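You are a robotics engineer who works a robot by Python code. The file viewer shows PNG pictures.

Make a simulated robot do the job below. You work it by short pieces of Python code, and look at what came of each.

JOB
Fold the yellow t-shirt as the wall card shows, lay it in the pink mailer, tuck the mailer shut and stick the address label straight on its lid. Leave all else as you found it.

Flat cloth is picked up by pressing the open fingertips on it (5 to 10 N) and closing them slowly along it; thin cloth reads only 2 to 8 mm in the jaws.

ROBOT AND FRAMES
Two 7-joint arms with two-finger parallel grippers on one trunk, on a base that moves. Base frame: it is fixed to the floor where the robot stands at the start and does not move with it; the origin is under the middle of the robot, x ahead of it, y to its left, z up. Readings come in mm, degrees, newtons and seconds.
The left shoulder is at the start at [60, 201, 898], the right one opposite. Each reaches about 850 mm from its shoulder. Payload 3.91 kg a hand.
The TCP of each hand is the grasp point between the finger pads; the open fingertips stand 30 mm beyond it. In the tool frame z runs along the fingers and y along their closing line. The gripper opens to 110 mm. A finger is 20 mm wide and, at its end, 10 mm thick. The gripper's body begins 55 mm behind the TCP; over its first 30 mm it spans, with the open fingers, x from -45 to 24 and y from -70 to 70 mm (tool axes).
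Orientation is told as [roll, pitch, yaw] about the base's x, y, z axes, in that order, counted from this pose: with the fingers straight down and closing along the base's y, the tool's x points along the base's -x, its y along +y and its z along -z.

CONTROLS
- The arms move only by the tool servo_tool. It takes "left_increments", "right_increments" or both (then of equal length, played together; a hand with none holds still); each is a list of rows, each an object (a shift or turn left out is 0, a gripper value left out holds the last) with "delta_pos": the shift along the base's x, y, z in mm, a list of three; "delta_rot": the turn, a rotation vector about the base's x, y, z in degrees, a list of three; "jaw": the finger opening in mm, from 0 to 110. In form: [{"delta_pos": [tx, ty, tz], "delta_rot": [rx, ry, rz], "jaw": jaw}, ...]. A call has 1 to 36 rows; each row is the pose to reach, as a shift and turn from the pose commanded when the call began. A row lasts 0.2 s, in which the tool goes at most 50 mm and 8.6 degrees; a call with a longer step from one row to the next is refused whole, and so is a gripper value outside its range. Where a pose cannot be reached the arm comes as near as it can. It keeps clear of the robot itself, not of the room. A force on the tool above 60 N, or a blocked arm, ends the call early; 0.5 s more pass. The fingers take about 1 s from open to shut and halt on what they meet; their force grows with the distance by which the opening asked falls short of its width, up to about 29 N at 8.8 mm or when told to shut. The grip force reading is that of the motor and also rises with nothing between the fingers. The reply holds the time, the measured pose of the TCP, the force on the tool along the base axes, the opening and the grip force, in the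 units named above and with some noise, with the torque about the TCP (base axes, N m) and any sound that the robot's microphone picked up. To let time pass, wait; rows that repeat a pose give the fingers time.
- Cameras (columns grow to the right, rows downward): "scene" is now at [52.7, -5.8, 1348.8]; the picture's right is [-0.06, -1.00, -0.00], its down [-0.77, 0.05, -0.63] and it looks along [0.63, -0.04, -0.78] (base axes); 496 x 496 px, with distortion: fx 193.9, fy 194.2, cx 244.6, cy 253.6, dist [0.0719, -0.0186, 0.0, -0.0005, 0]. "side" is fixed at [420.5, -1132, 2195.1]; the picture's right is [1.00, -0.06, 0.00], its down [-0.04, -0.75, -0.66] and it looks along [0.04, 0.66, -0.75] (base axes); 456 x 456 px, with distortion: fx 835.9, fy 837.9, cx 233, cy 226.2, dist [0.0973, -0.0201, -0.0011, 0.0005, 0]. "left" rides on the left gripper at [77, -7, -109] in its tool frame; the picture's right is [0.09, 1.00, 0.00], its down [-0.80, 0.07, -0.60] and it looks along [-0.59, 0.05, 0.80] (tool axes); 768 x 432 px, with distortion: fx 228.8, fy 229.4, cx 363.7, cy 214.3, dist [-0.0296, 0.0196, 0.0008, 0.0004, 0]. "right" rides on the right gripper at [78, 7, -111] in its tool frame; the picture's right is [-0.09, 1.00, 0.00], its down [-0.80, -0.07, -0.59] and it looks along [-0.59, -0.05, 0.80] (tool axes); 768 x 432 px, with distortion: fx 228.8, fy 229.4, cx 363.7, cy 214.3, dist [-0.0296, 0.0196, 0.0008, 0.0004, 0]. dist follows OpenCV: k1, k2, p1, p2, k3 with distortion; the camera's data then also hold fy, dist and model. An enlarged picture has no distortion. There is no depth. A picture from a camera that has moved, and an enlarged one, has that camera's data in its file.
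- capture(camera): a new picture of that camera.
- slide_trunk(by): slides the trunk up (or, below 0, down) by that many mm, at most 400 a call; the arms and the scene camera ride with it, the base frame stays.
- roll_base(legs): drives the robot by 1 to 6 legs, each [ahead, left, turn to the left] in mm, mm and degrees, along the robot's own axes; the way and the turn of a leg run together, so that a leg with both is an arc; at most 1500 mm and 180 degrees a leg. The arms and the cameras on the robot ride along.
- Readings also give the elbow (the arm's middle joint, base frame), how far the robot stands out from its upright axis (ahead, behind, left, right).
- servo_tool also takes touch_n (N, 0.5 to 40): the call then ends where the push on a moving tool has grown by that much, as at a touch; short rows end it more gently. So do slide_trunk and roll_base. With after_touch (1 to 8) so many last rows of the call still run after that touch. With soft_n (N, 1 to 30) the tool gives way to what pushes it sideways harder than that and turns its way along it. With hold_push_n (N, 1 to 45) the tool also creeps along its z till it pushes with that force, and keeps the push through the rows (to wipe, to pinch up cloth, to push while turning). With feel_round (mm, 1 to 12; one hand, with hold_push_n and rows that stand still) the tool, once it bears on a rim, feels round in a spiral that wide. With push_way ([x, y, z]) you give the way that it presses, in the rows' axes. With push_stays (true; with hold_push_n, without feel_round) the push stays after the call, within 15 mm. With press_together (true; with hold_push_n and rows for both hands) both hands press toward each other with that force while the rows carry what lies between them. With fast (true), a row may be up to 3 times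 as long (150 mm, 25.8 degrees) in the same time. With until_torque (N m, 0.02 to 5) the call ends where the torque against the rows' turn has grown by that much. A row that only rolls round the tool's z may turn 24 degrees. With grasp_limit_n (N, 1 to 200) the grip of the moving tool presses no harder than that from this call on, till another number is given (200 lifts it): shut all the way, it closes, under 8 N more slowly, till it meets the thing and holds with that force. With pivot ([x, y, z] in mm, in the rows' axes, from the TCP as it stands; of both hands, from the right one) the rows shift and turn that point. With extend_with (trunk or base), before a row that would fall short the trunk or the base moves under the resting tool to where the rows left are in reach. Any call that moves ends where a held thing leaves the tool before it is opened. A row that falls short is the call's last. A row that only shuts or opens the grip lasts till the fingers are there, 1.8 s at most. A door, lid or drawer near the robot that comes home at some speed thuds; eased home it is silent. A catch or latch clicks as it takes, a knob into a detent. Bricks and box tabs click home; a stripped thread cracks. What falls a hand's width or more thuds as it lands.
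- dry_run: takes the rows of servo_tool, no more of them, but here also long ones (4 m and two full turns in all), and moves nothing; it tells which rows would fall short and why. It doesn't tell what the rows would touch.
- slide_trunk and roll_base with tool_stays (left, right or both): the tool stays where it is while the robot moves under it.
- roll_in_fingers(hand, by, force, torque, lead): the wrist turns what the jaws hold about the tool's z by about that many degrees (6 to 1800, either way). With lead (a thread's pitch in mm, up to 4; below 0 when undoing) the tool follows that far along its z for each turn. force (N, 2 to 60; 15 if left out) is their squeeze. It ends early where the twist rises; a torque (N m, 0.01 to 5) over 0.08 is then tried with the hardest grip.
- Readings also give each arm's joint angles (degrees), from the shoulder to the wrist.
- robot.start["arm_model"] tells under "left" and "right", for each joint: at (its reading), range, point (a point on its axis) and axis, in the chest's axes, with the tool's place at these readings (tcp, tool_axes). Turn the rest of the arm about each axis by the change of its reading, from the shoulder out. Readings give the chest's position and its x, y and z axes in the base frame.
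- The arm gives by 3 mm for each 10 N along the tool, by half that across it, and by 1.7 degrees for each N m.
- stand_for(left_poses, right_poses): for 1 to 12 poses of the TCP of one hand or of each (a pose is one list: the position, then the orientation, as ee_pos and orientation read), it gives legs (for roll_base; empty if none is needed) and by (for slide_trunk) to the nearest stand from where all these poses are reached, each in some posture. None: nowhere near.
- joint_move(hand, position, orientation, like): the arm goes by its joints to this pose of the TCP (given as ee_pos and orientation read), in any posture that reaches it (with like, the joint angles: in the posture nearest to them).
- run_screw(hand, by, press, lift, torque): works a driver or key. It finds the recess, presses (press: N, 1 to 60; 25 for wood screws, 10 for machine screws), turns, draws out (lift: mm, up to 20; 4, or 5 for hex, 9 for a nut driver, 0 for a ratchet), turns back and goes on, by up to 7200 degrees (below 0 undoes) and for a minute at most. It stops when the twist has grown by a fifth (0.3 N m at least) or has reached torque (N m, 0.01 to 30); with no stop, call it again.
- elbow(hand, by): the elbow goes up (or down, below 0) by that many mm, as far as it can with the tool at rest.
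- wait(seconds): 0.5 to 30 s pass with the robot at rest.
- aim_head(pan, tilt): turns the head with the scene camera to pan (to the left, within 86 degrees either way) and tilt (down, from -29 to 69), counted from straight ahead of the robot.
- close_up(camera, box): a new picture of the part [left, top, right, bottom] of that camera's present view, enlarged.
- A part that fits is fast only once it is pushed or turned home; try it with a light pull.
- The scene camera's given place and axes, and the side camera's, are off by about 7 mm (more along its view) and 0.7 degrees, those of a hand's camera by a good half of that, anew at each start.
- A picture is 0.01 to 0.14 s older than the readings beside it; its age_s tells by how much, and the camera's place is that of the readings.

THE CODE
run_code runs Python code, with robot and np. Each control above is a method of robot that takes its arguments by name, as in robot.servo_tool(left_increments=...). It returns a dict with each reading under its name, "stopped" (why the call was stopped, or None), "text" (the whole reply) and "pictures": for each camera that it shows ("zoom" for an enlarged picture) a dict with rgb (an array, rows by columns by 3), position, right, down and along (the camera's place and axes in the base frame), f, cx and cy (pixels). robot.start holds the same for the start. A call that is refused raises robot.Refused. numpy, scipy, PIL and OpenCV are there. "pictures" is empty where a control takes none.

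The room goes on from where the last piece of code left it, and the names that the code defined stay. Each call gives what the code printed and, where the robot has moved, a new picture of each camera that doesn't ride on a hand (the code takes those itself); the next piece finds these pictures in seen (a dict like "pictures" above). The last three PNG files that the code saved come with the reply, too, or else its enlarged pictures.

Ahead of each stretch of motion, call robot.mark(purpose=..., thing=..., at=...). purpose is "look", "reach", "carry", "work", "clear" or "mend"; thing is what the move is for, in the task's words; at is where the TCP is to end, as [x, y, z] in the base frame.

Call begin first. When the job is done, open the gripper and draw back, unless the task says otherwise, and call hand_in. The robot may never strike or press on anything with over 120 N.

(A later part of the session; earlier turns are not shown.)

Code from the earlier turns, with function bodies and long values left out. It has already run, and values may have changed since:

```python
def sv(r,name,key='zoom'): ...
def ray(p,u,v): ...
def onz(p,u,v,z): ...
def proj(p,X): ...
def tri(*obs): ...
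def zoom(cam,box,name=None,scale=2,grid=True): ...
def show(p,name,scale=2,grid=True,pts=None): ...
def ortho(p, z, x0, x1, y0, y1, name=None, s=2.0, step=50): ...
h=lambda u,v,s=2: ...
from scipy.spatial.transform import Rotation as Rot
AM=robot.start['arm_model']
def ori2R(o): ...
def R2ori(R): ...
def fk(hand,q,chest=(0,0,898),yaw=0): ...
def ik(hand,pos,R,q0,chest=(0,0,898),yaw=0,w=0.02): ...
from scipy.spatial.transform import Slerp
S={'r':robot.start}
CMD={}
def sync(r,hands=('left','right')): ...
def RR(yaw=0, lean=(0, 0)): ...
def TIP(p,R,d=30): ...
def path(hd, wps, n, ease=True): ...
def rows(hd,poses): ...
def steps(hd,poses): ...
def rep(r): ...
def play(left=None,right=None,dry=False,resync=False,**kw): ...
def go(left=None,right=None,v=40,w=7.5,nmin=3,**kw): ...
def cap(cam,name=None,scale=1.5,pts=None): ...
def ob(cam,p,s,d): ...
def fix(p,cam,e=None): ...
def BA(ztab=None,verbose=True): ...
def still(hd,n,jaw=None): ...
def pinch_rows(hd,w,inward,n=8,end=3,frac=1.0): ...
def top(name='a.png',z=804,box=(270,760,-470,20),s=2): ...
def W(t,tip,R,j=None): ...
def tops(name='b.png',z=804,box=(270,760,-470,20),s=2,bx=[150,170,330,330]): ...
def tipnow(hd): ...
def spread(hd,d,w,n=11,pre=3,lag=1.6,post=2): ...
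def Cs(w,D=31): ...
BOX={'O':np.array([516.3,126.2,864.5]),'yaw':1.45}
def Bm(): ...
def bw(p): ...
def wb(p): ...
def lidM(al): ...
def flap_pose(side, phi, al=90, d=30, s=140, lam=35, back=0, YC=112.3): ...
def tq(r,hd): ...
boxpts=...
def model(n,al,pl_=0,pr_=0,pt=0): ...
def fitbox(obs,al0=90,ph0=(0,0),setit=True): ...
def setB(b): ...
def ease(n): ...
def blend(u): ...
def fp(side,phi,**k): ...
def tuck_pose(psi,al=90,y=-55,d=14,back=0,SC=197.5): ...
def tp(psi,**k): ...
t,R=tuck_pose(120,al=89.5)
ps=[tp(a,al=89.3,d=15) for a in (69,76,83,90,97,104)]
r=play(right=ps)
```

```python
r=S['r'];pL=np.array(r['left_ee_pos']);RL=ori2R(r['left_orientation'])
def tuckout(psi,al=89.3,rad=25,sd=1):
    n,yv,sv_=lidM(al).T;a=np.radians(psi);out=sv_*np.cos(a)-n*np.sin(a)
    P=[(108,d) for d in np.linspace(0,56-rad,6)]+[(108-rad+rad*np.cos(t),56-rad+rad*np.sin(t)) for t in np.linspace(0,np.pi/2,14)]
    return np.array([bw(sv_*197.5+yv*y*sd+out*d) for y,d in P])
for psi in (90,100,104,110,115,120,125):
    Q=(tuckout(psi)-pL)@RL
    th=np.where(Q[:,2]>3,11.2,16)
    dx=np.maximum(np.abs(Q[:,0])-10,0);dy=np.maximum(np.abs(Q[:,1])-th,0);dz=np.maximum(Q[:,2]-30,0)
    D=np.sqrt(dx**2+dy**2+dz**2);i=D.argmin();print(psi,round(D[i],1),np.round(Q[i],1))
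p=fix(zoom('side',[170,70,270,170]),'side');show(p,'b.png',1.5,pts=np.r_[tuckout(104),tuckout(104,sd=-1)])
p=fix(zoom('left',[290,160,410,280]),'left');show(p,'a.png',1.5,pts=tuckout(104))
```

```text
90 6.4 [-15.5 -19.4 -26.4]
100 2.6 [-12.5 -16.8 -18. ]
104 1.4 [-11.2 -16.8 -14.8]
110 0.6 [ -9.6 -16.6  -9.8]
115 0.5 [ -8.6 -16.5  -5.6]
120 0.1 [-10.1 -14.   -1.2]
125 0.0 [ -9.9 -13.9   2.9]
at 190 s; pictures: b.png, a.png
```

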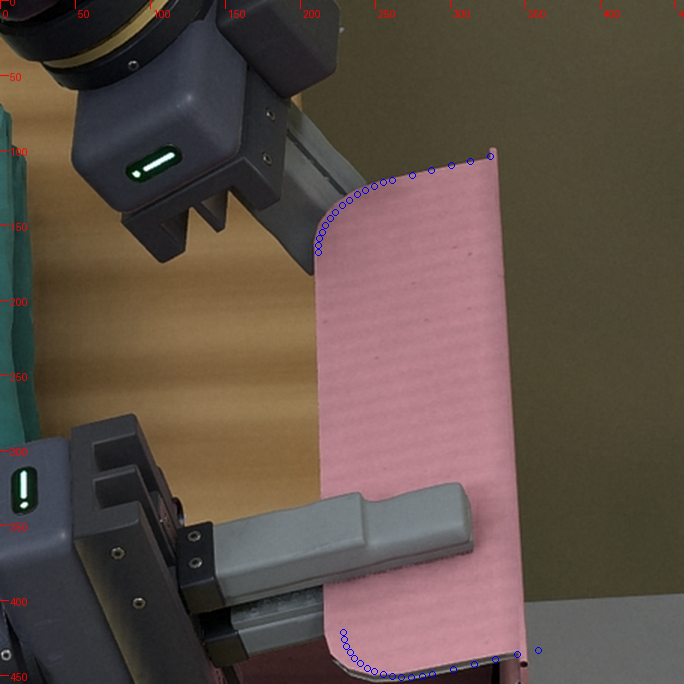

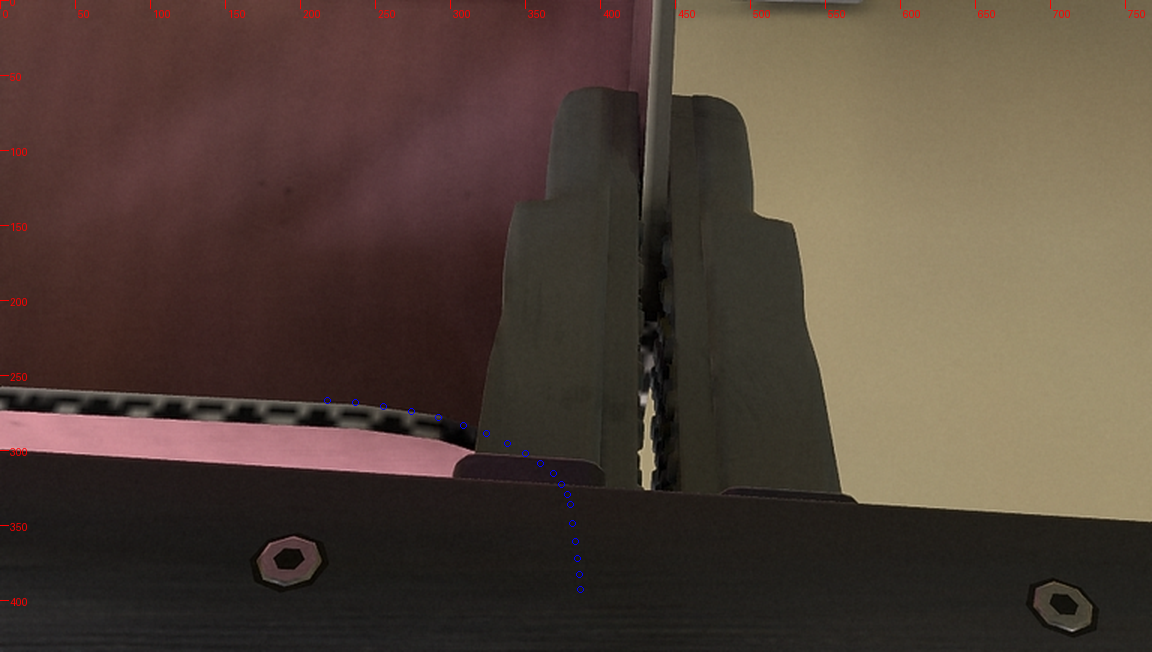

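```python
ps=[tp(a,al=89.3,d=15,SC=198.3) for a in (108,113,118)]
r=play(right=ps);tq(r,'left');tq(r,'right')
z2=zoom('side',[140,60,300,280],'b.png',1.5)
```

```text
t 191.0 stopped: None
  left ee_pos=[465.4, 243.4, 1030.7] orientation=[0.0, -35.5, -5.3] contact_force=[-2.0, 1.3, 1.1] finger_gap=2.3 grasp_force=29.5 elbow=[88.0, 167.0, 1350.0]
  right ee_pos=[472.9, 71.8, 1043.6] orientation=[-118.4, 0.1, 90.2] contact_force=[0.6, 2.3, 11.1] finger_gap=6.6 grasp_force=3.9 elbow=[172.0, 58.0, 1234.0]
  | right joints allow a turn about the tool's z of: [100.0, -40.0]
   torque [-0.02, -0.32, -0.4]
   torque [0.18, 0.24, -0.39]
at 191 s; pictures: scene, side, b.png
```

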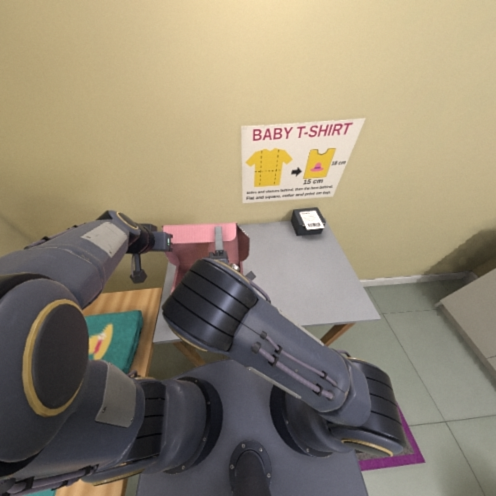

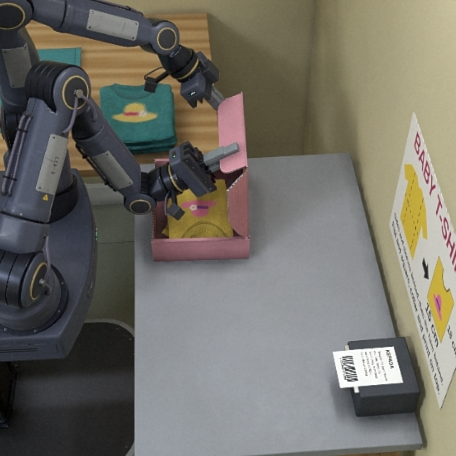

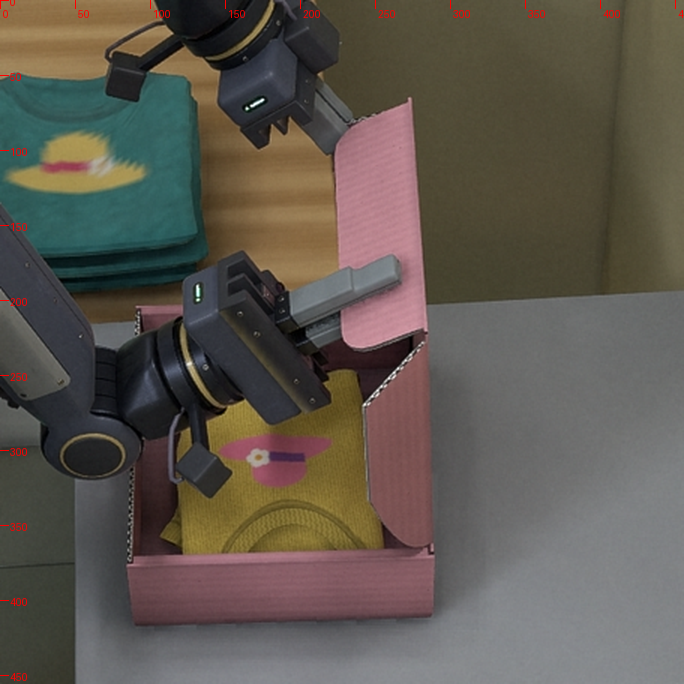

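```python
t,R=tuck_pose(66,al=89.3,back=62)
robot.mark(purpose='clear',thing="mailer's tuck flap",at=[float(x) for x in TIP(t,R)])
ps=[tp(a,al=89.3,d=15,SC=198.3,back=b,j=j) for a,b,j in ((114,0,14),(107,1,22),(100,4,30),(93,12,34),(86,24,34),(79,38,34),(72,52,34),(66,62,34))]
r=play(right=ps);tq(r,'left');tq(r,'right')
z2=zoom('side',[140,60,300,280],'b.png',1.5)
pr=cap('right','c.png',1.3)
```

```text
t 193.0 stopped: None
  left ee_pos=[466.1, 242.8, 1030.9] orientation=[0.3, -35.3, -4.8] contact_force=[0.0, 0.2, 3.1] finger_gap=2.3 grasp_force=28.9 elbow=[89.0, 162.0, 1349.0]
  right ee_pos=[414.6, 72.5, 1104.9] orientation=[-66.5, 0.0, 89.9] contact_force=[0.4, 2.2, 0.0] finger_gap=33.9 grasp_force=0.1 elbow=[94.0, -157.0, 1354.0]
  | right joints allow a turn about the tool's z of: [150.0, -190.0]
   torque [0.13, -0.17, -0.03]
   torque [-0.13, 0.02, -0.28]
at 193 s; pictures: scene, side, b.png, c.png
```

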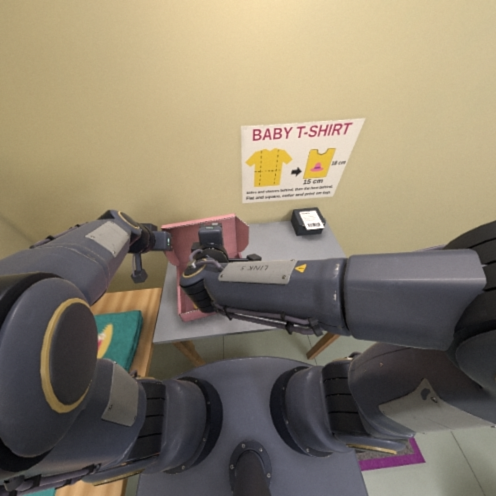

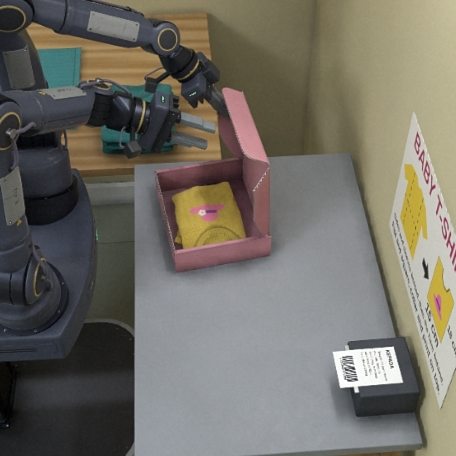

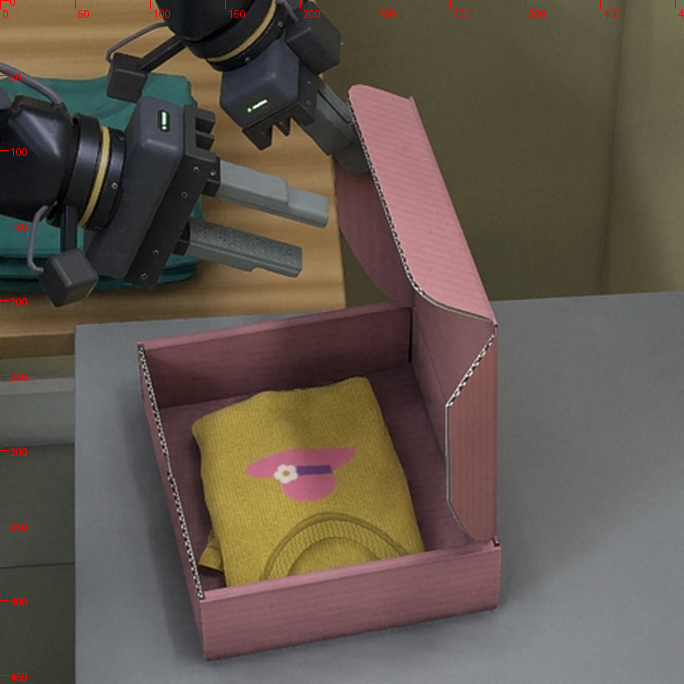

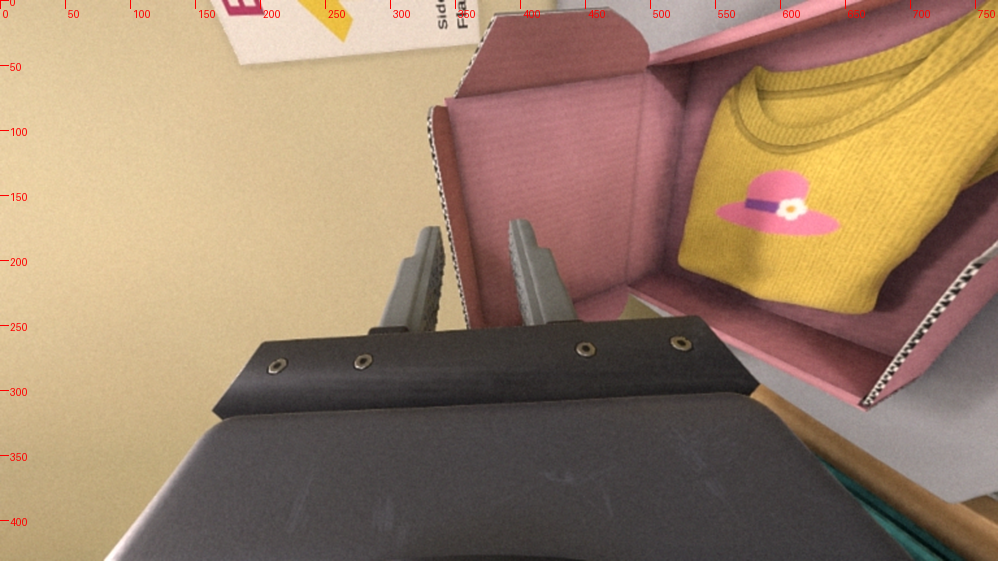

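```python
ps_=fix(zoom('side',[140,70,290,280],'b.png',2),'side')
pr=fix(cap('right','c.png',1.5),'right')
pl=fix(cap('left','a.png',1.5),'left')
```

```text
at 193 s; pictures: b.png, c.png, a.png
```

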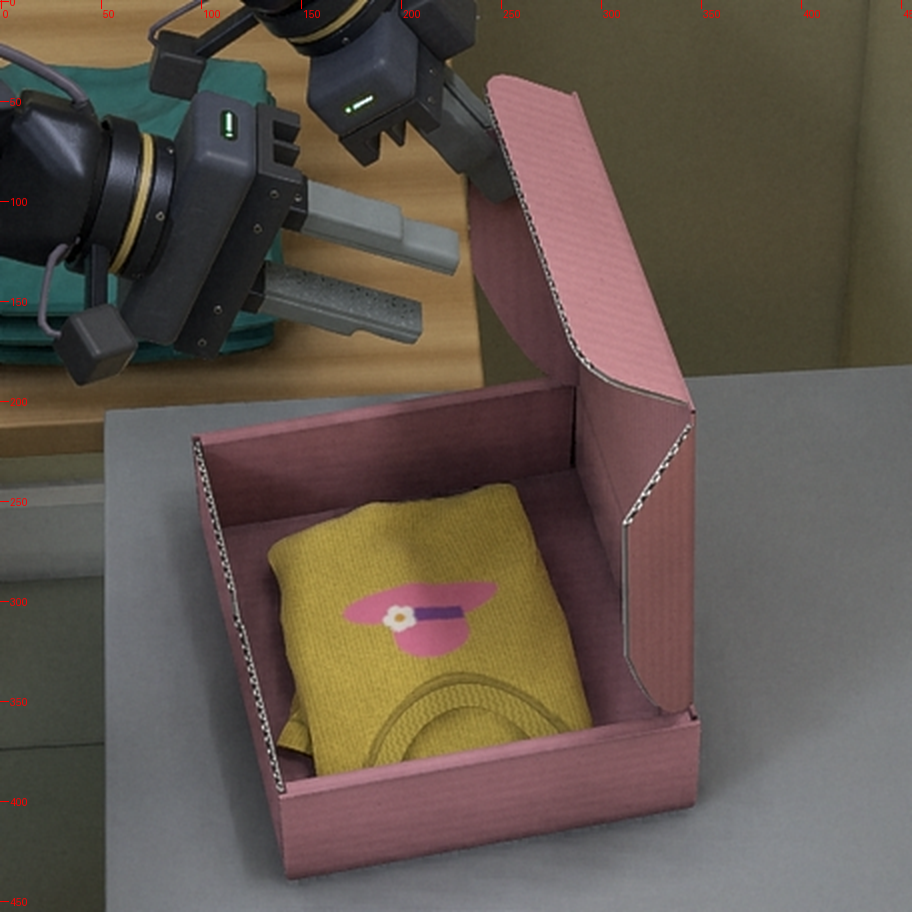

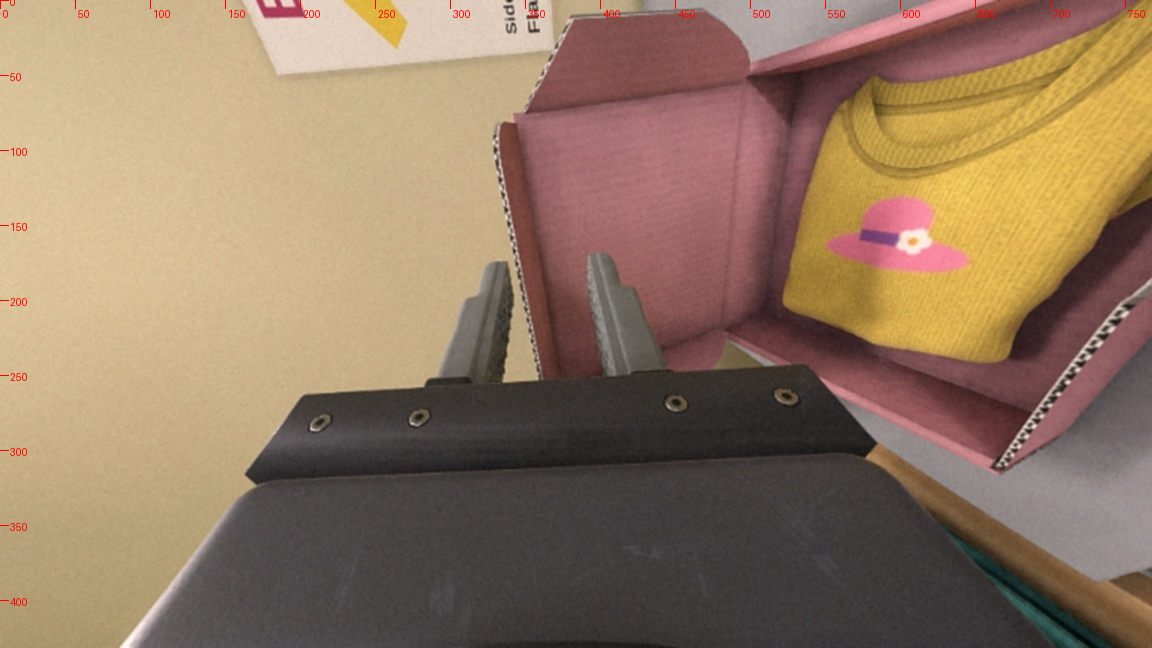

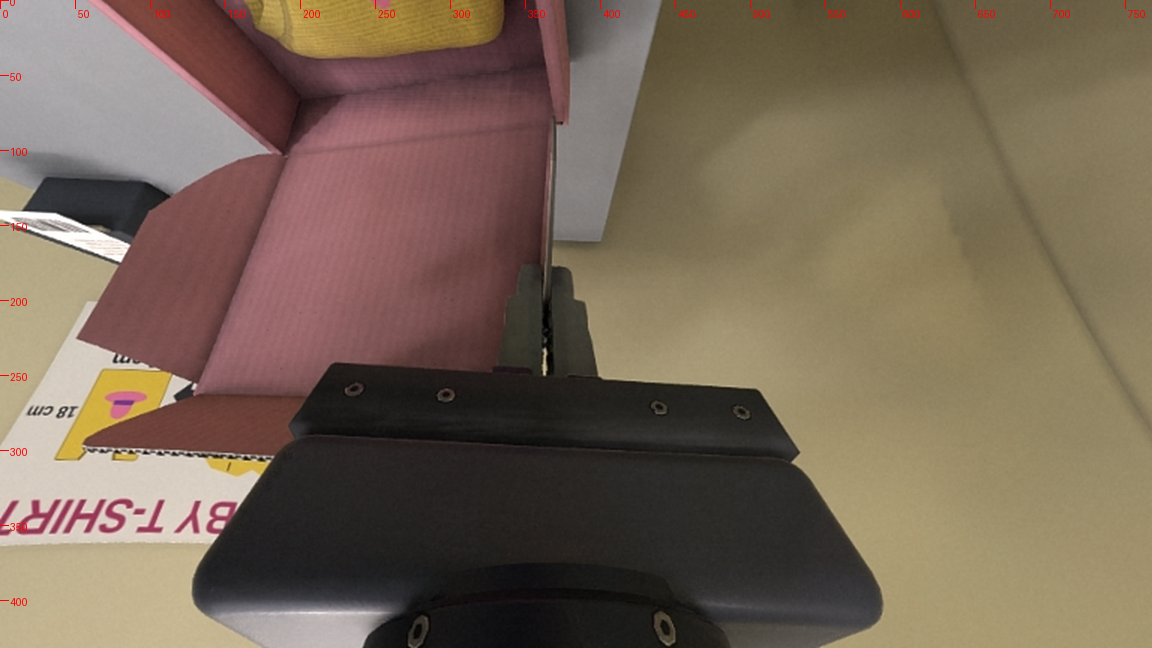

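```python
x=fitbox([(ps_,2,{'FL_top':(193,434),'FR_top':(281,796),'FR_bot':(287,879),'BR_bot':(696,805),'BR_top':(699,721),'lidR':(694,410),'lidL':(577,93),'flapR_tip':(624,524)}),
 (pr,1.5,{'lidR':(514,114),'flapR_tip':(572,16),'FL_top':(1000,473)}),
 (pl,1.5,{'BL_top':(569,123),'lidR':(194,392),'flapR_tip':(77,339)})],al0=90,ph0=(72,49))
for psi in (55,62,70):
    pass
show(ps_,'b.png',2,pts=np.r_[tuckout(62,al=x[3]),tuckout(62,al=x[3],sd=-1),boxpts()])
show(pr,'c.png',1.5,pts=np.r_[tuckout(62,al=x[3]),tuckout(62,al=x[3],sd=-1)])
r=S['r'];pL=np.array(r['left_ee_pos']);RL=ori2R(r['left_orientation']);tL=pL+30*RL[:,2]
print(wb(tL),Bm().T@RL)
```

```text
O [538.  128.1] yaw 9.77 lid 88.8 flapL 72.0 flapR 49.1 rms mm 1.10
[-34.6 121.  141.9] [[-0.8  0.2  0.6]
 [ 0.2  1.  -0.1]
 [-0.6  0.  -0.8]]
at 193 s; pictures: b.png, c.png
```

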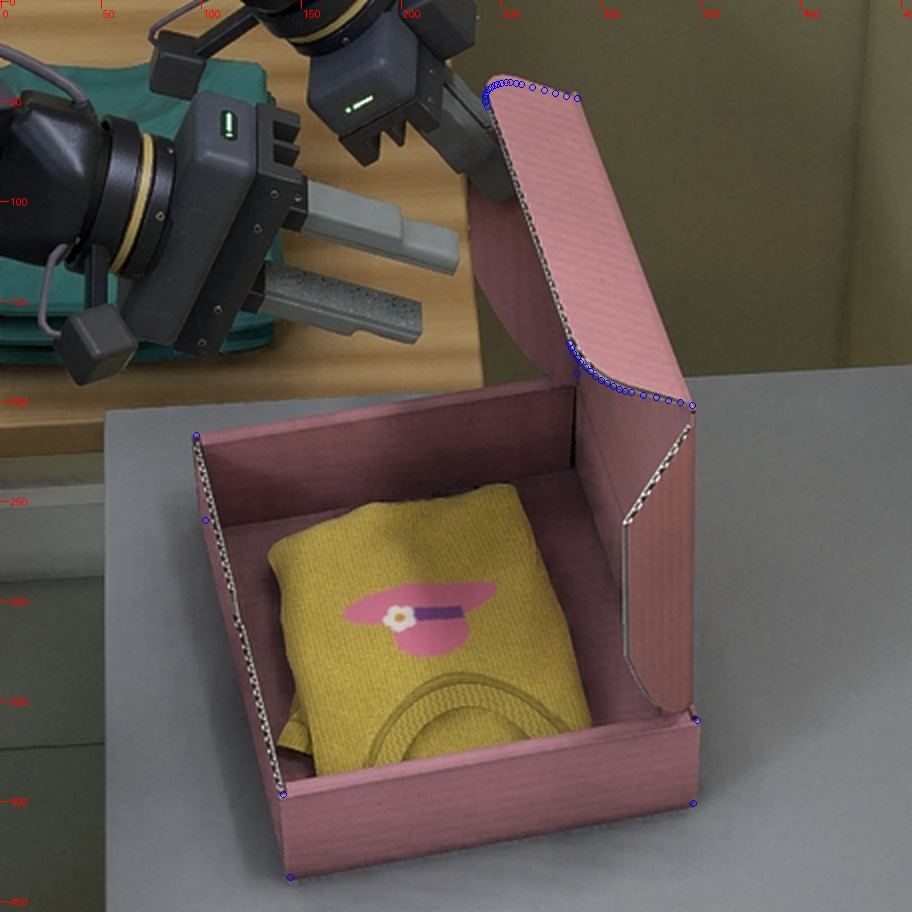

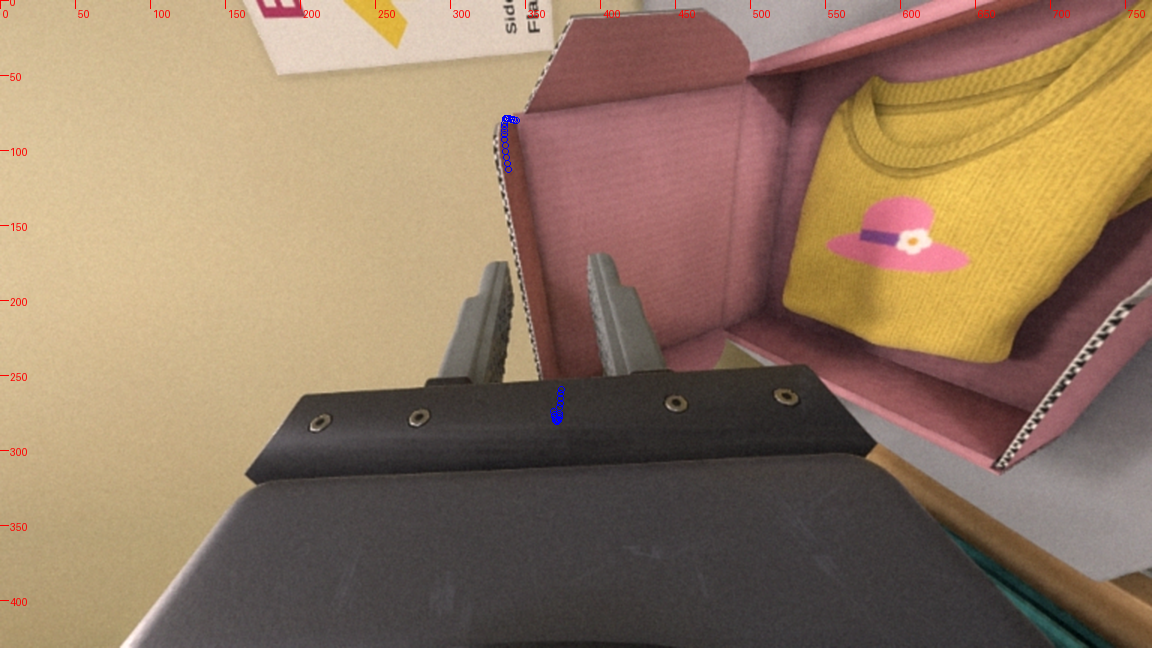

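```python
Bnow={'O':BOX['O'].copy(),'yaw':float(BOX['yaw'])}
r=S['r'];qL0=np.array(r['left_joint angles']);qR0=np.array(r['right_joint angles']);print(qL0,qR0,r['chest position'])
print(AM['left']['range'])
def trial(D,cz,by=22.8,als=(90,80,70,60,50,42,36,33),verbose=False):
    setB({'O':np.array([520.,126.,864.5]),'yaw':0})
    ch=(520-D+3.5,by,cz);out=[]
    for hd,sd,q in(('left',1,qL0),('right',-1,np.array([83.4*-1,30,97,118,-38,31,42]))):
        worst=0
        for al in als:
            t,R=flap_pose(sd,92,al=al,d=32,s=142)
            q,e,ea=ik(hd,TIP(t,R),R,q,ch,0);worst=max(worst,e+ea)
            if verbose: print(hd,al,np.round(q),round(e,1),round(ea,1),np.round(fk(hd,q,ch,0)[2][[3,5]]).tolist())
        out.append((round(worst,1),np.round(q).tolist(),np.round(fk(hd,q,ch,0)[2][3]).tolist()))
    setB(Bnow);return out
for D in (515,565,615,665,715):
    for cz in (1018,1130):
        print(D,cz,trial(D,cz))
```

```text
[-83.2  30.7 -97.1 118.4  38.9  30.8 -43. ] [-78.7  24.4 -20.2 116.5 -85.7  53.3  23.9] [8.7, 22.2, 1017.4]
[[-129.0, 129.0], [-84.0, 118.0], [-147.0, 147.0], [2.0, 152.0], [-164.0, 164.0], [-115.0, 115.0], [-172.0, 172.0]]
515 1018 [(np.float64(56.5), [-97.0, -82.0, -145.0, 150.0, -61.0, -79.0, -75.0], [110.0, 553.0, 948.0]), (np.float64(20.8), [-44.0, 68.0, 15.0, 137.0, -123.0, 113.0, 170.0], [294.0, -17.0, 1211.0])]
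515 1130 [(np.float64(65.0), [-3.0, 73.0, -35.0, 145.0, 162.0, 113.0, -170.0], [390.0, 245.0, 1229.0]), (np.float64(41.6), [-38.0, 87.0, 10.0, 125.0, -132.0, 113.0, 170.0], [333.0, 12.0, 1217.0])]
565 1018 [(np.float64(17.8), [-42.0, 91.0, -50.0, 150.0, 31.0, -113.0, 53.0], [269.0, 11.0, 1091.0]), (np.float64(4.4), [-38.0, 70.0, 9.0, 133.0, -134.0, 113.0, 170.0], [267.0, -36.0, 1196.0])]
565 1130 [(np.float64(0.0), [44.0, 82.0, 8.0, 133.0, -47.0, -113.0, -49.0], [260.0, 457.0, 1093.0]), (np.float64(23.4), [-32.0, 87.0, 6.0, 121.0, -142.0, 113.0, 170.0], [304.0, -16.0, 1207.0])]
615 1018 [(np.float64(0.0), [-14.0, 60.0, -27.0, 142.0, 1.0, -111.0, 5.0], [252.0, 217.0, 1201.0]), (np.float64(0.0), [-32.0, 68.0, 7.0, 127.0, -144.0, 108.0, 165.0], [233.0, -66.0, 1195.0])]
615 1130 [(np.float64(33.2), [-0.0, 75.0, -31.0, 129.0, 162.0, 113.0, -170.0], [294.0, 253.0, 1211.0]), (np.float64(4.2), [-27.0, 88.0, 3.0, 115.0, -149.0, 113.0, 170.0], [268.0, -37.0, 1195.0])]
665 1018 [(np.float64(0.0), [-8.0, 55.0, -20.0, 134.0, -3.0, -100.0, -2.0], [190.0, 254.0, 1215.0]), (np.float64(0.0), [-25.0, 67.0, 8.0, 120.0, -152.0, 102.0, 158.0], [199.0, -102.0, 1190.0])]
665 1130 [(np.float64(29.7), [0.0, 75.0, -29.0, 120.0, 162.0, 108.0, -170.0], [244.0, 257.0, 1213.0]), (np.float64(0.0), [-23.0, 86.0, 2.0, 109.0, -155.0, 107.0, 166.0], [228.0, -62.0, 1198.0])]
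715 1018 [(np.float64(24.5), [-10.0, 53.0, -32.0, 124.0, 162.0, 88.0, -170.0], [133.0, 250.0, 1225.0]), (np.float64(0.0), [-18.0, 67.0, 11.0, 113.0, -158.0, 95.0, 152.0], [162.0, -134.0, 1178.0])]
715 1130 [(np.float64(28.1), [1.0, 73.0, -27.0, 112.0, 162.0, 98.0, -170.0], [190.0, 262.0, 1224.0]), (np.float64(0.0), [-17.0, 85.0, 4.0, 102.0, -162.0, 100.0, 160.0], [189.0, -94.0, 1195.0])]
at 193 s; pictures: none, as the robot has not moved
```

```python
def boxcloud(al,phL,phR,psi,step=6):
    n,y,sv=lidM(al).T;P={}
    P['lid']=np.array([sv*s+y*v for s in np.arange(0,199,step) for v in np.linspace(-112,112,38)])
    a=np.radians(psi);out=sv*np.cos(a)-n*np.sin(a)
    P['tuck']=np.array([sv*197.5+out*d+y*v for d in np.linspace(0,56,12) for v in np.linspace(-1,1,40)*(108 if d<31 else 83+np.sqrt(max(0,625-(d-31)**2)))])
    for nm,sd,ph in(('fL',1,phL),('fR',-1,phR)):
        o=sd*y*np.cos(np.radians(ph))-n*np.sin(np.radians(ph))
        P[nm]=np.array([sd*112.3*y+sv*s+o*d for s in np.linspace(0,190,39) for d in np.linspace(0,np.interp(s,[0,13,40,92,173,190],[0,18,38,53,53,0]),10)])
    P['rim']=np.array([[x,v,z] for x in np.linspace(-202,0,35) for v in(-123.3,-114.5,114.5,123.3) for z in(0,-20,-40,-60)]+[[x,v,z] for x in(-202,1) for v in np.linspace(-123,123,42) for z in(0,-15,-30,-45,-60)])
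    return {k:BOX['O']+v@Bm().T for k,v in P.items()}
def gboxes(j):
    g=j/2
    return {'f+':[((-10,g,3),(10,g+10,30)),((-10,g,-55),(10,g+16,3))],'f-':[((-10,-g-10,3),(10,-g,30)),((-10,-g-16,-55),(10,-g,3))],
            'body':[((-24,-max(59,g+17),-70),(24,max(59,g+17),-55)),((-45,-59,-135),(24,59,-66))],'cam':[((24,-22,-135),(98,22,-92))],'wrist':[((-45,-45,-250),(45,45,-135))]}
def clear(p,R,j,cl):
    o={}
    for part,bs in gboxes(j).items():
        best=(1e9,'')
        for nm,P in cl.items():
            Q=(P-p)@R
            for lo,hi in bs:
                d=np.linalg.norm(np.maximum(0,np.maximum(np.array(lo)-Q,Q-np.array(hi))),axis=1).min()
                if d<best[0]:best=(d,nm)
        o[part]='%.0f %s'%best
    return o
setB(Bnow);cl=boxcloud(88.8,75,49,57)
t1,R1=flap_pose(-1,49,al=88.8,d=32,s=142,back=52)
t2,R2=flap_pose(-1,49,al=88.8,d=32,s=142,back=78)
Rm=Slerp([0,1],Rot.from_matrix([CMD['right'][1],R1]))(0.6).as_matrix()
wps=[W(0.5,bw([-104,-128,222]),Rm,30),W(0.82,t2,R1,28),W(1,t1,R1,28)]
ps=path('right',wps,15)
for p,R,j in ps: print(np.round(wb(p+30*R[:,2])),clear(p,R,j,cl))
r=play(right=ps,dry=True)
```

```text
[-106.  -49.  228.] {'f+': '61 tuck', 'f-': '48 tuck', 'body': '130 tuck', 'cam': '174 tuck', 'wrist': '207 tuck'}
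[-108.  -61.  228.] {'f+': '63 tuck', 'f-': '49 tuck', 'body': '131 tuck', 'cam': '174 tuck', 'wrist': '208 tuck'}
[-109.  -73.  227.] {'f+': '64 tuck', 'f-': '48 tuck', 'body': '131 tuck', 'cam': '174 tuck', 'wrist': '209 tuck'}
[-110.  -86.  226.] {'f+': '65 tuck', 'f-': '47 tuck', 'body': '130 tuck', 'cam': '173 tuck', 'wrist': '208 tuck'}
[-109.  -99.  225.] {'f+': '64 tuck', 'f-': '47 tuck', 'body': '127 tuck', 'cam': '173 tuck', 'wrist': '207 tuck'}
[-108. -111.  224.] {'f+': '64 tuck', 'f-': '49 tuck', 'body': '125 tuck', 'cam': '175 tuck', 'wrist': '204 tuck'}
[-105. -123.  223.] {'f+': '64 tuck', 'f-': '51 tuck', 'body': '125 tuck', 'cam': '175 tuck', 'wrist': '201 tuck'}
[-101. -133.  221.] {'f+': '62 tuck', 'f-': '55 tuck', 'body': '124 tuck', 'cam': '175 tuck', 'wrist': '199 tuck'}
[ -91. -145.  218.] {'f+': '57 tuck', 'f-': '56 tuck', 'body': '119 tuck', 'cam': '171 tuck', 'wrist': '194 tuck'}
[ -77. -156.  213.] {'f+': '53 tuck', 'f-': '55 fR', 'body': '113 tuck', 'cam': '166 tuck', 'wrist': '188 tuck'}
[ -66. -162.  208.] {'f+': '49 fR', 'f-': '48 fR', 'body': '107 tuck', 'cam': '162 tuck', 'wrist': '182 tuck'}
[ -61. -163.  203.] {'f+': '42 fR', 'f-': '43 fR', 'body': '103 tuck', 'cam': '157 tuck', 'wrist': '178 tuck'}
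[ -56. -161.  197.] {'f+': '34 fR', 'f-': '37 fR', 'body': '95 tuck', 'cam': '151 tuck', 'wrist': '170 tuck'}
[ -53. -158.  190.] {'f+': '27 fR', 'f-': '29 fR', 'body': '87 tuck', 'cam': '144 tuck', 'wrist': '162 tuck'}
[ -51. -153.  184.] {'f+': '22 fR', 'f-': '22 fR', 'body': '80 tuck', 'cam': '137 tuck', 'wrist': '154 tuck'}
right max step 19.8 mm 7.3 deg
every row is in reach
at 193 s; pictures: scene, side
```

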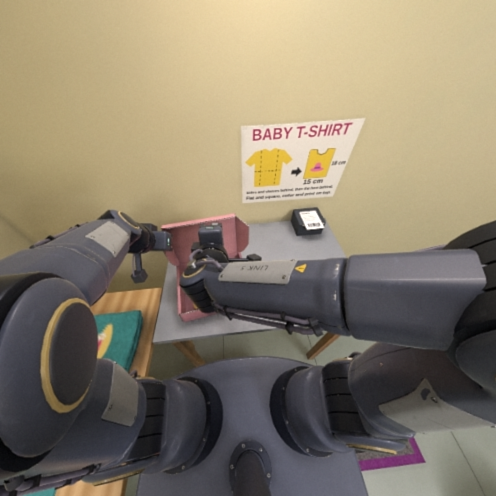

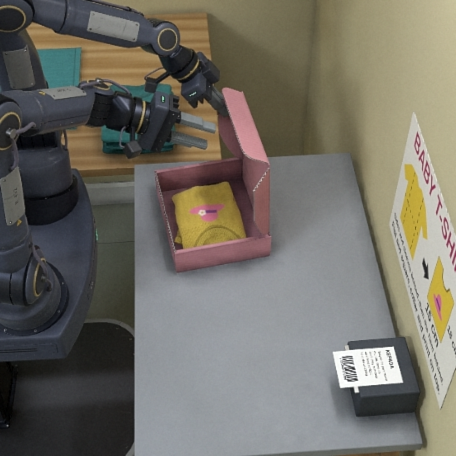

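```python
tg,Rg=flap_pose(-1,49,al=88.8,d=32,s=142)
robot.mark(purpose='reach',thing="mailer's right side flap",at=[float(x) for x in TIP(tg,Rg)])
t1,R1=flap_pose(-1,49,al=88.8,d=32,s=142,back=42)
t2,R2=flap_pose(-1,49,al=88.8,d=32,s=142,back=70)
wps=[W(0.48,bw([-95,-126,218]),Rm,30),W(0.8,t2,R1,28),W(1,t1,R1,28)]
r=go(right=wps,w=7.8)
def flapout(sd,ph,al):
    n,y,sv=lidM(al).T;o=sd*y*np.cos(np.radians(ph))-n*np.sin(np.radians(ph))
    return np.array([bw(sd*112.3*y+sv*s+o*d) for s,d in((0,0),(13,18),(40,38),(92,53),(130,53),(173,53),(181,27),(190,0))])
pr=fix(cap('right'),'right');show(pr,'c.png',1.5,pts=np.r_[flapout(-1,49,88.8),boxpts()])
ps_=fix(zoom('side',[140,70,290,280]),'side');show(ps_,'b.png',2,pts=np.r_[flapout(-1,49,88.8),boxpts()])
```

```text
t 196.6 stopped: None
  left ee_pos=[465.9, 242.3, 1031.1] orientation=[0.3, -35.0, -4.8] contact_force=[-0.7, 0.5, 3.8] finger_gap=2.3 grasp_force=28.9 elbow=[89.0, 161.0, 1349.0]
  right ee_pos=[506.5, -39.9, 1063.2] orientation=[-0.9, -36.0, 51.4] contact_force=[0.8, 1.0, 0.1] finger_gap=28.1 grasp_force=0.1 elbow=[155.0, -239.0, 1338.0]
  | right joints allow a turn about the tool's z of: [260.0, -180.0]
at 197 s; pictures: scene, side, c.png, b.png
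```

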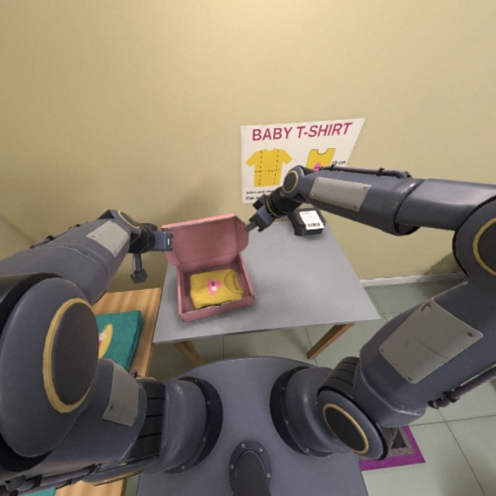

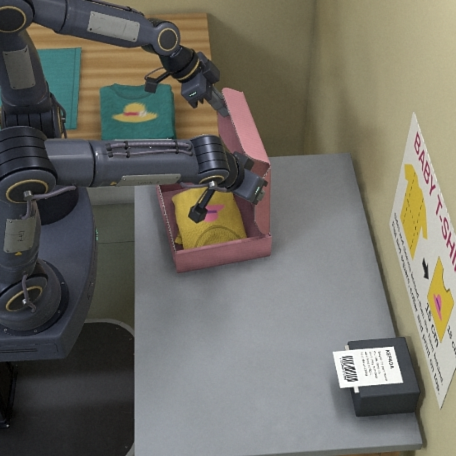

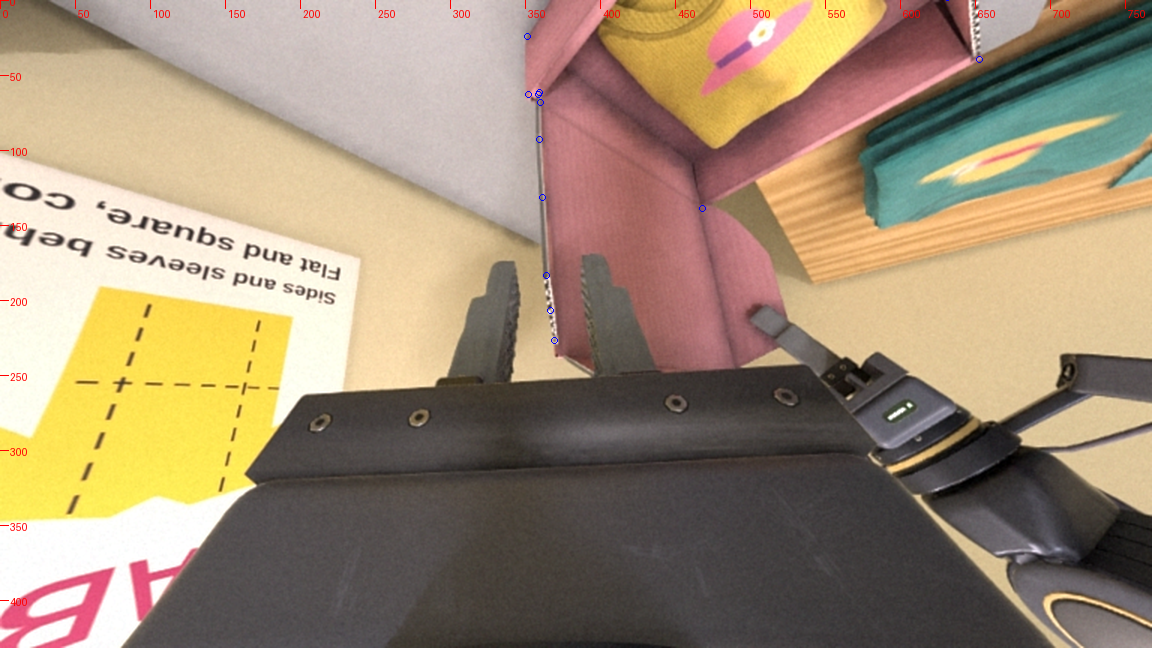

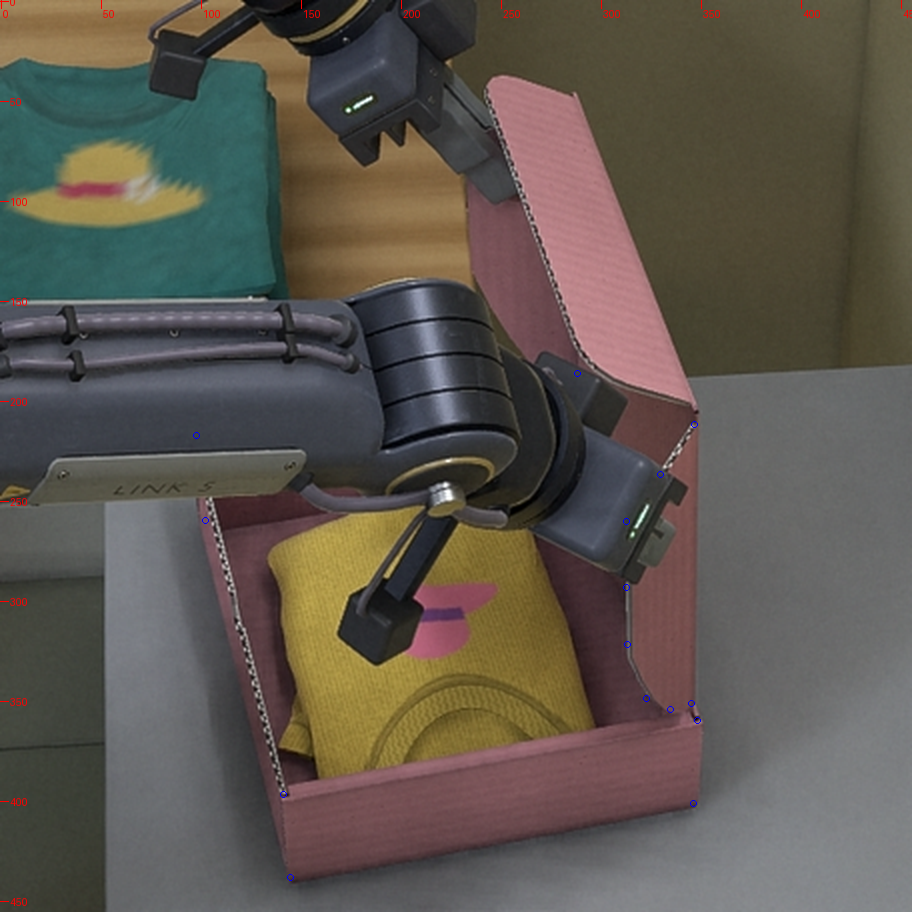

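```python
t_,R_=flap_pose(-1,96,al=88.8,d=32,s=142);print(clear(TIP(t_,R_),R_,2.3,{'tuck':boxcloud(88.8,96,96,54)['tuck']}))
ps=[]
for b,j in((34,24),(20,16),(8,10),(1,6),(0,0)):
    t,R=flap_pose(-1,49,al=88.8,d=32,s=142,back=b);ps.append((TIP(t,R),R,j))
r=play(right=ps);tq(r,'left');tq(r,'right')
```

```text
{'f+': '28 tuck', 'f-': '32 tuck', 'body': '11 tuck', 'cam': '73 tuck', 'wrist': '82 tuck'}
t 198.4 stopped: None
  left ee_pos=[465.9, 242.3, 1031.1] orientation=[0.3, -35.0, -4.8] contact_force=[-0.8, 0.3, 4.0] finger_gap=2.3 grasp_force=28.6 elbow=[89.0, 161.0, 1349.0]
  right ee_pos=[522.5, -21.6, 1029.8] orientation=[-0.8, -35.9, 51.4] contact_force=[0.9, 1.1, 0.3] finger_gap=2.3 grasp_force=29.2 elbow=[185.0, -223.0, 1332.0]
  | right joints allow a turn about the tool's z of: [260.0, -180.0]
   torque [0.12, -0.03, -0.03]
   torque [-0.19, 0.03, -0.03]
at 198 s; pictures: scene, side
```

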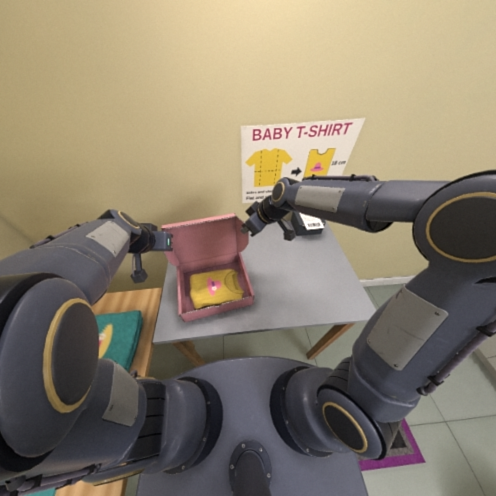

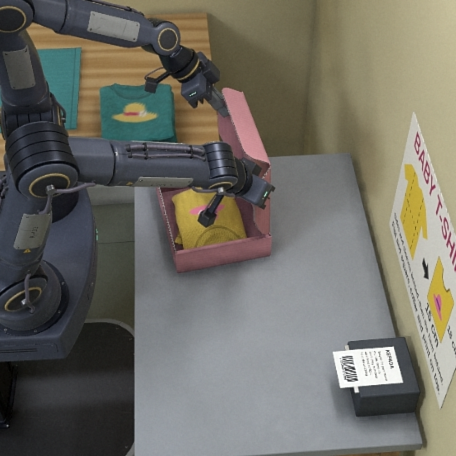

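```python
def flapT(sd,phi,al,B):
    n,y,sv=lidM(al).T;ph=np.radians(phi);out=sd*y*np.cos(ph)-n*np.sin(ph)
    Rz=Rot.from_euler('z',B['yaw'],degrees=True).as_matrix();T=np.eye(4)
    T[:3,:3]=Rz@np.stack([sv,out,np.cross(sv,out)],1);T[:3,3]=B['O']+Rz@(sd*112.3*y);return T
def poseT(p,R):
    T=np.eye(4);T[:3,:3]=R;T[:3,3]=p;return T
GR={'left':np.linalg.inv(flapT(1,75.4,88.8,Bnow))@poseT(*CMD['left']),'right':np.linalg.inv(flapT(-1,49,88.8,Bnow))@poseT(*CMD['right'])}
for k in GR: print(k,np.round(GR[k],3))
def held(hd,phi,al,B,j=None):
    T=flapT(1 if hd=='left' else -1,phi,al,B)@GR[hd];return (T[:3,3].copy(),T[:3,:3].copy(),j)
B2={'O':np.array([545.,126.,864.5]),'yaw':0.}
def Bmix(a,b,s): return {'O':a['O']*(1-s)+b['O']*s,'yaw':a['yaw']*(1-s)+b['yaw']*s}
ss=ease(12)
L=[held('left',75.4+(97-75.4)*s,88.8,Bmix(Bnow,B2,s)) for s in ss];Rr=[held('right',49+48*s,88.8,Bmix(Bnow,B2,s)) for s in ss]
r=play(L,Rr,dry=True)
if 'every row' in r['text']:
    robot.mark(purpose='work',thing="mailer's side flaps",at=[float(x) for x in Rr[-1][0]])
    r=play(L,Rr);tq(r,'left');tq(r,'right');setB(B2)
    ps_=fix(zoom('side',[140,70,290,280]),'side');show(ps_,'b.png',2,pts=np.r_[flapout(-1,97,88.8),boxpts()])
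```

```text
left [[ -0.6  -0.   -0.8 165.6]
 [  0.8   0.   -0.6  49.3]
 [  0.   -1.    0.    0.2]
 [  0.    0.    0.    1. ]]
right [[ -0.6   0.   -0.8 166.6]
 [  0.8   0.   -0.6  49.2]
 [ -0.   -1.    0.    0. ]
 [  0.    0.    0.    1. ]]
left max step 2.9 mm 1.2 deg
right max step 5.4 mm 5.9 deg
every row is in reach
t 201.2 stopped: None
  left ee_pos=[492.4, 232.8, 1031.1] orientation=[-0.2, -34.9, 7.4] contact_force=[-1.5, -0.3, 2.8] finger_gap=2.3 grasp_force=28.1 elbow=[116.0, 102.0, 1330.0]
  right ee_pos=[492.4, 20.4, 1030.0] orientation=[0.3, -36.3, -7.1] contact_force=[0.6, 0.9, 1.4] finger_gap=2.3 grasp_force=28.7 elbow=[93.0, -33.0, 1321.0]
  | left joints allow a turn about the tool's z of: [210.0, 0.0]
  | right joints allow a turn about the tool's z of: [0.0, -250.0]
   torque [0.04, -0.18, -0.18]
   torque [-0.06, 0.12, 0.07]
at 201 s; pictures: scene, side, b.png
```

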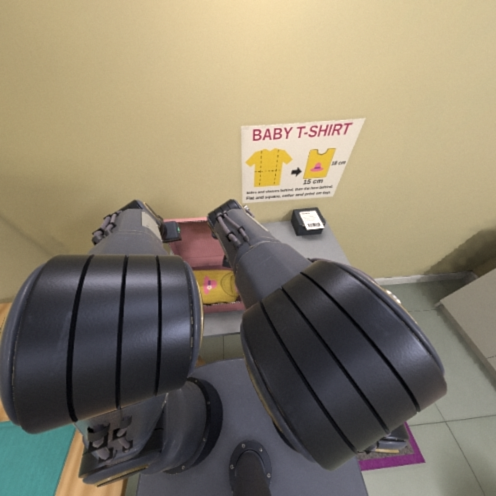

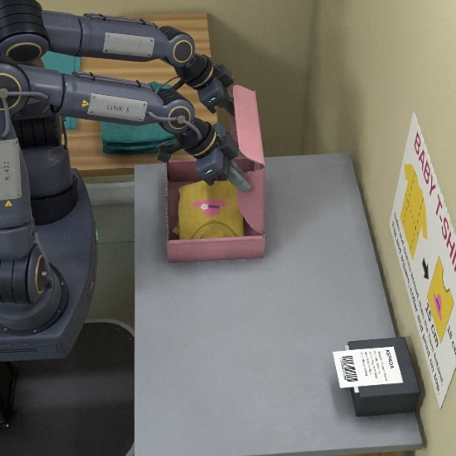

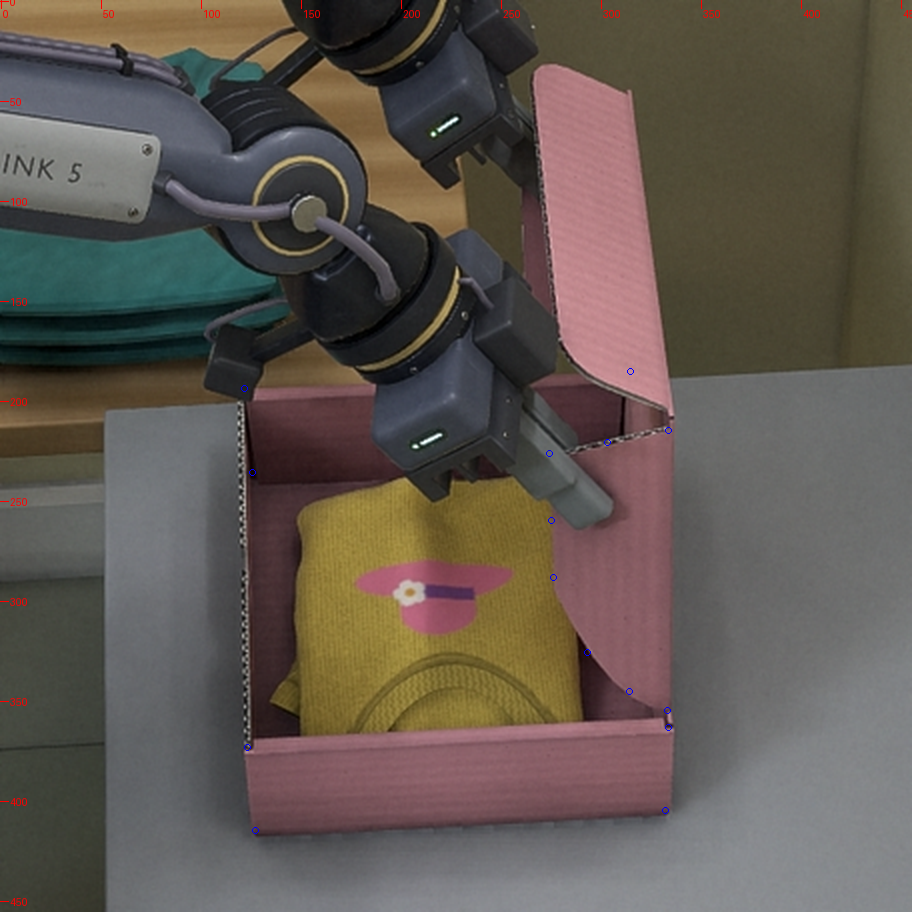

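```python
r=S['r'];print(r['left_joint angles'],r['right_joint angles'],r['chest position'],r['stands out'])
robot.mark(purpose='look',thing='floor behind the robot',at=[float(x) for x in CMD['right'][0]])
r=robot.aim_head(pan=-86,tilt=60);rep(r)
p=cap('scene','a.png',2,pts=np.array([[x,y,0] for x in(-285,-435,-600) for y in(-270,23,310)]))
```

```text
[-77.7, 41.9, -93.5, 113.6, 43.0, 33.1, -29.4] [-84.0, 46.0, -63.5, 101.5, 2.8, 33.6, 35.1] [8.7, 22.3, 1017.6] [510.0, 290.0, 290.0, 290.0]
t 203.1 stopped: None
  left ee_pos=[492.4, 232.8, 1031.1] orientation=[-0.2, -34.9, 7.3] contact_force=[-1.2, -0.8, 2.2] finger_gap=2.3 grasp_force=28.3 elbow=[116.0, 102.0, 1330.0]
  right ee_pos=[492.4, 20.3, 1030.0] orientation=[0.3, -36.3, -7.0] contact_force=[0.8, 1.2, 2.1] finger_gap=2.3 grasp_force=28.9 elbow=[93.0, -33.0, 1321.0]
at 203 s; pictures: scene, side, a.png
```

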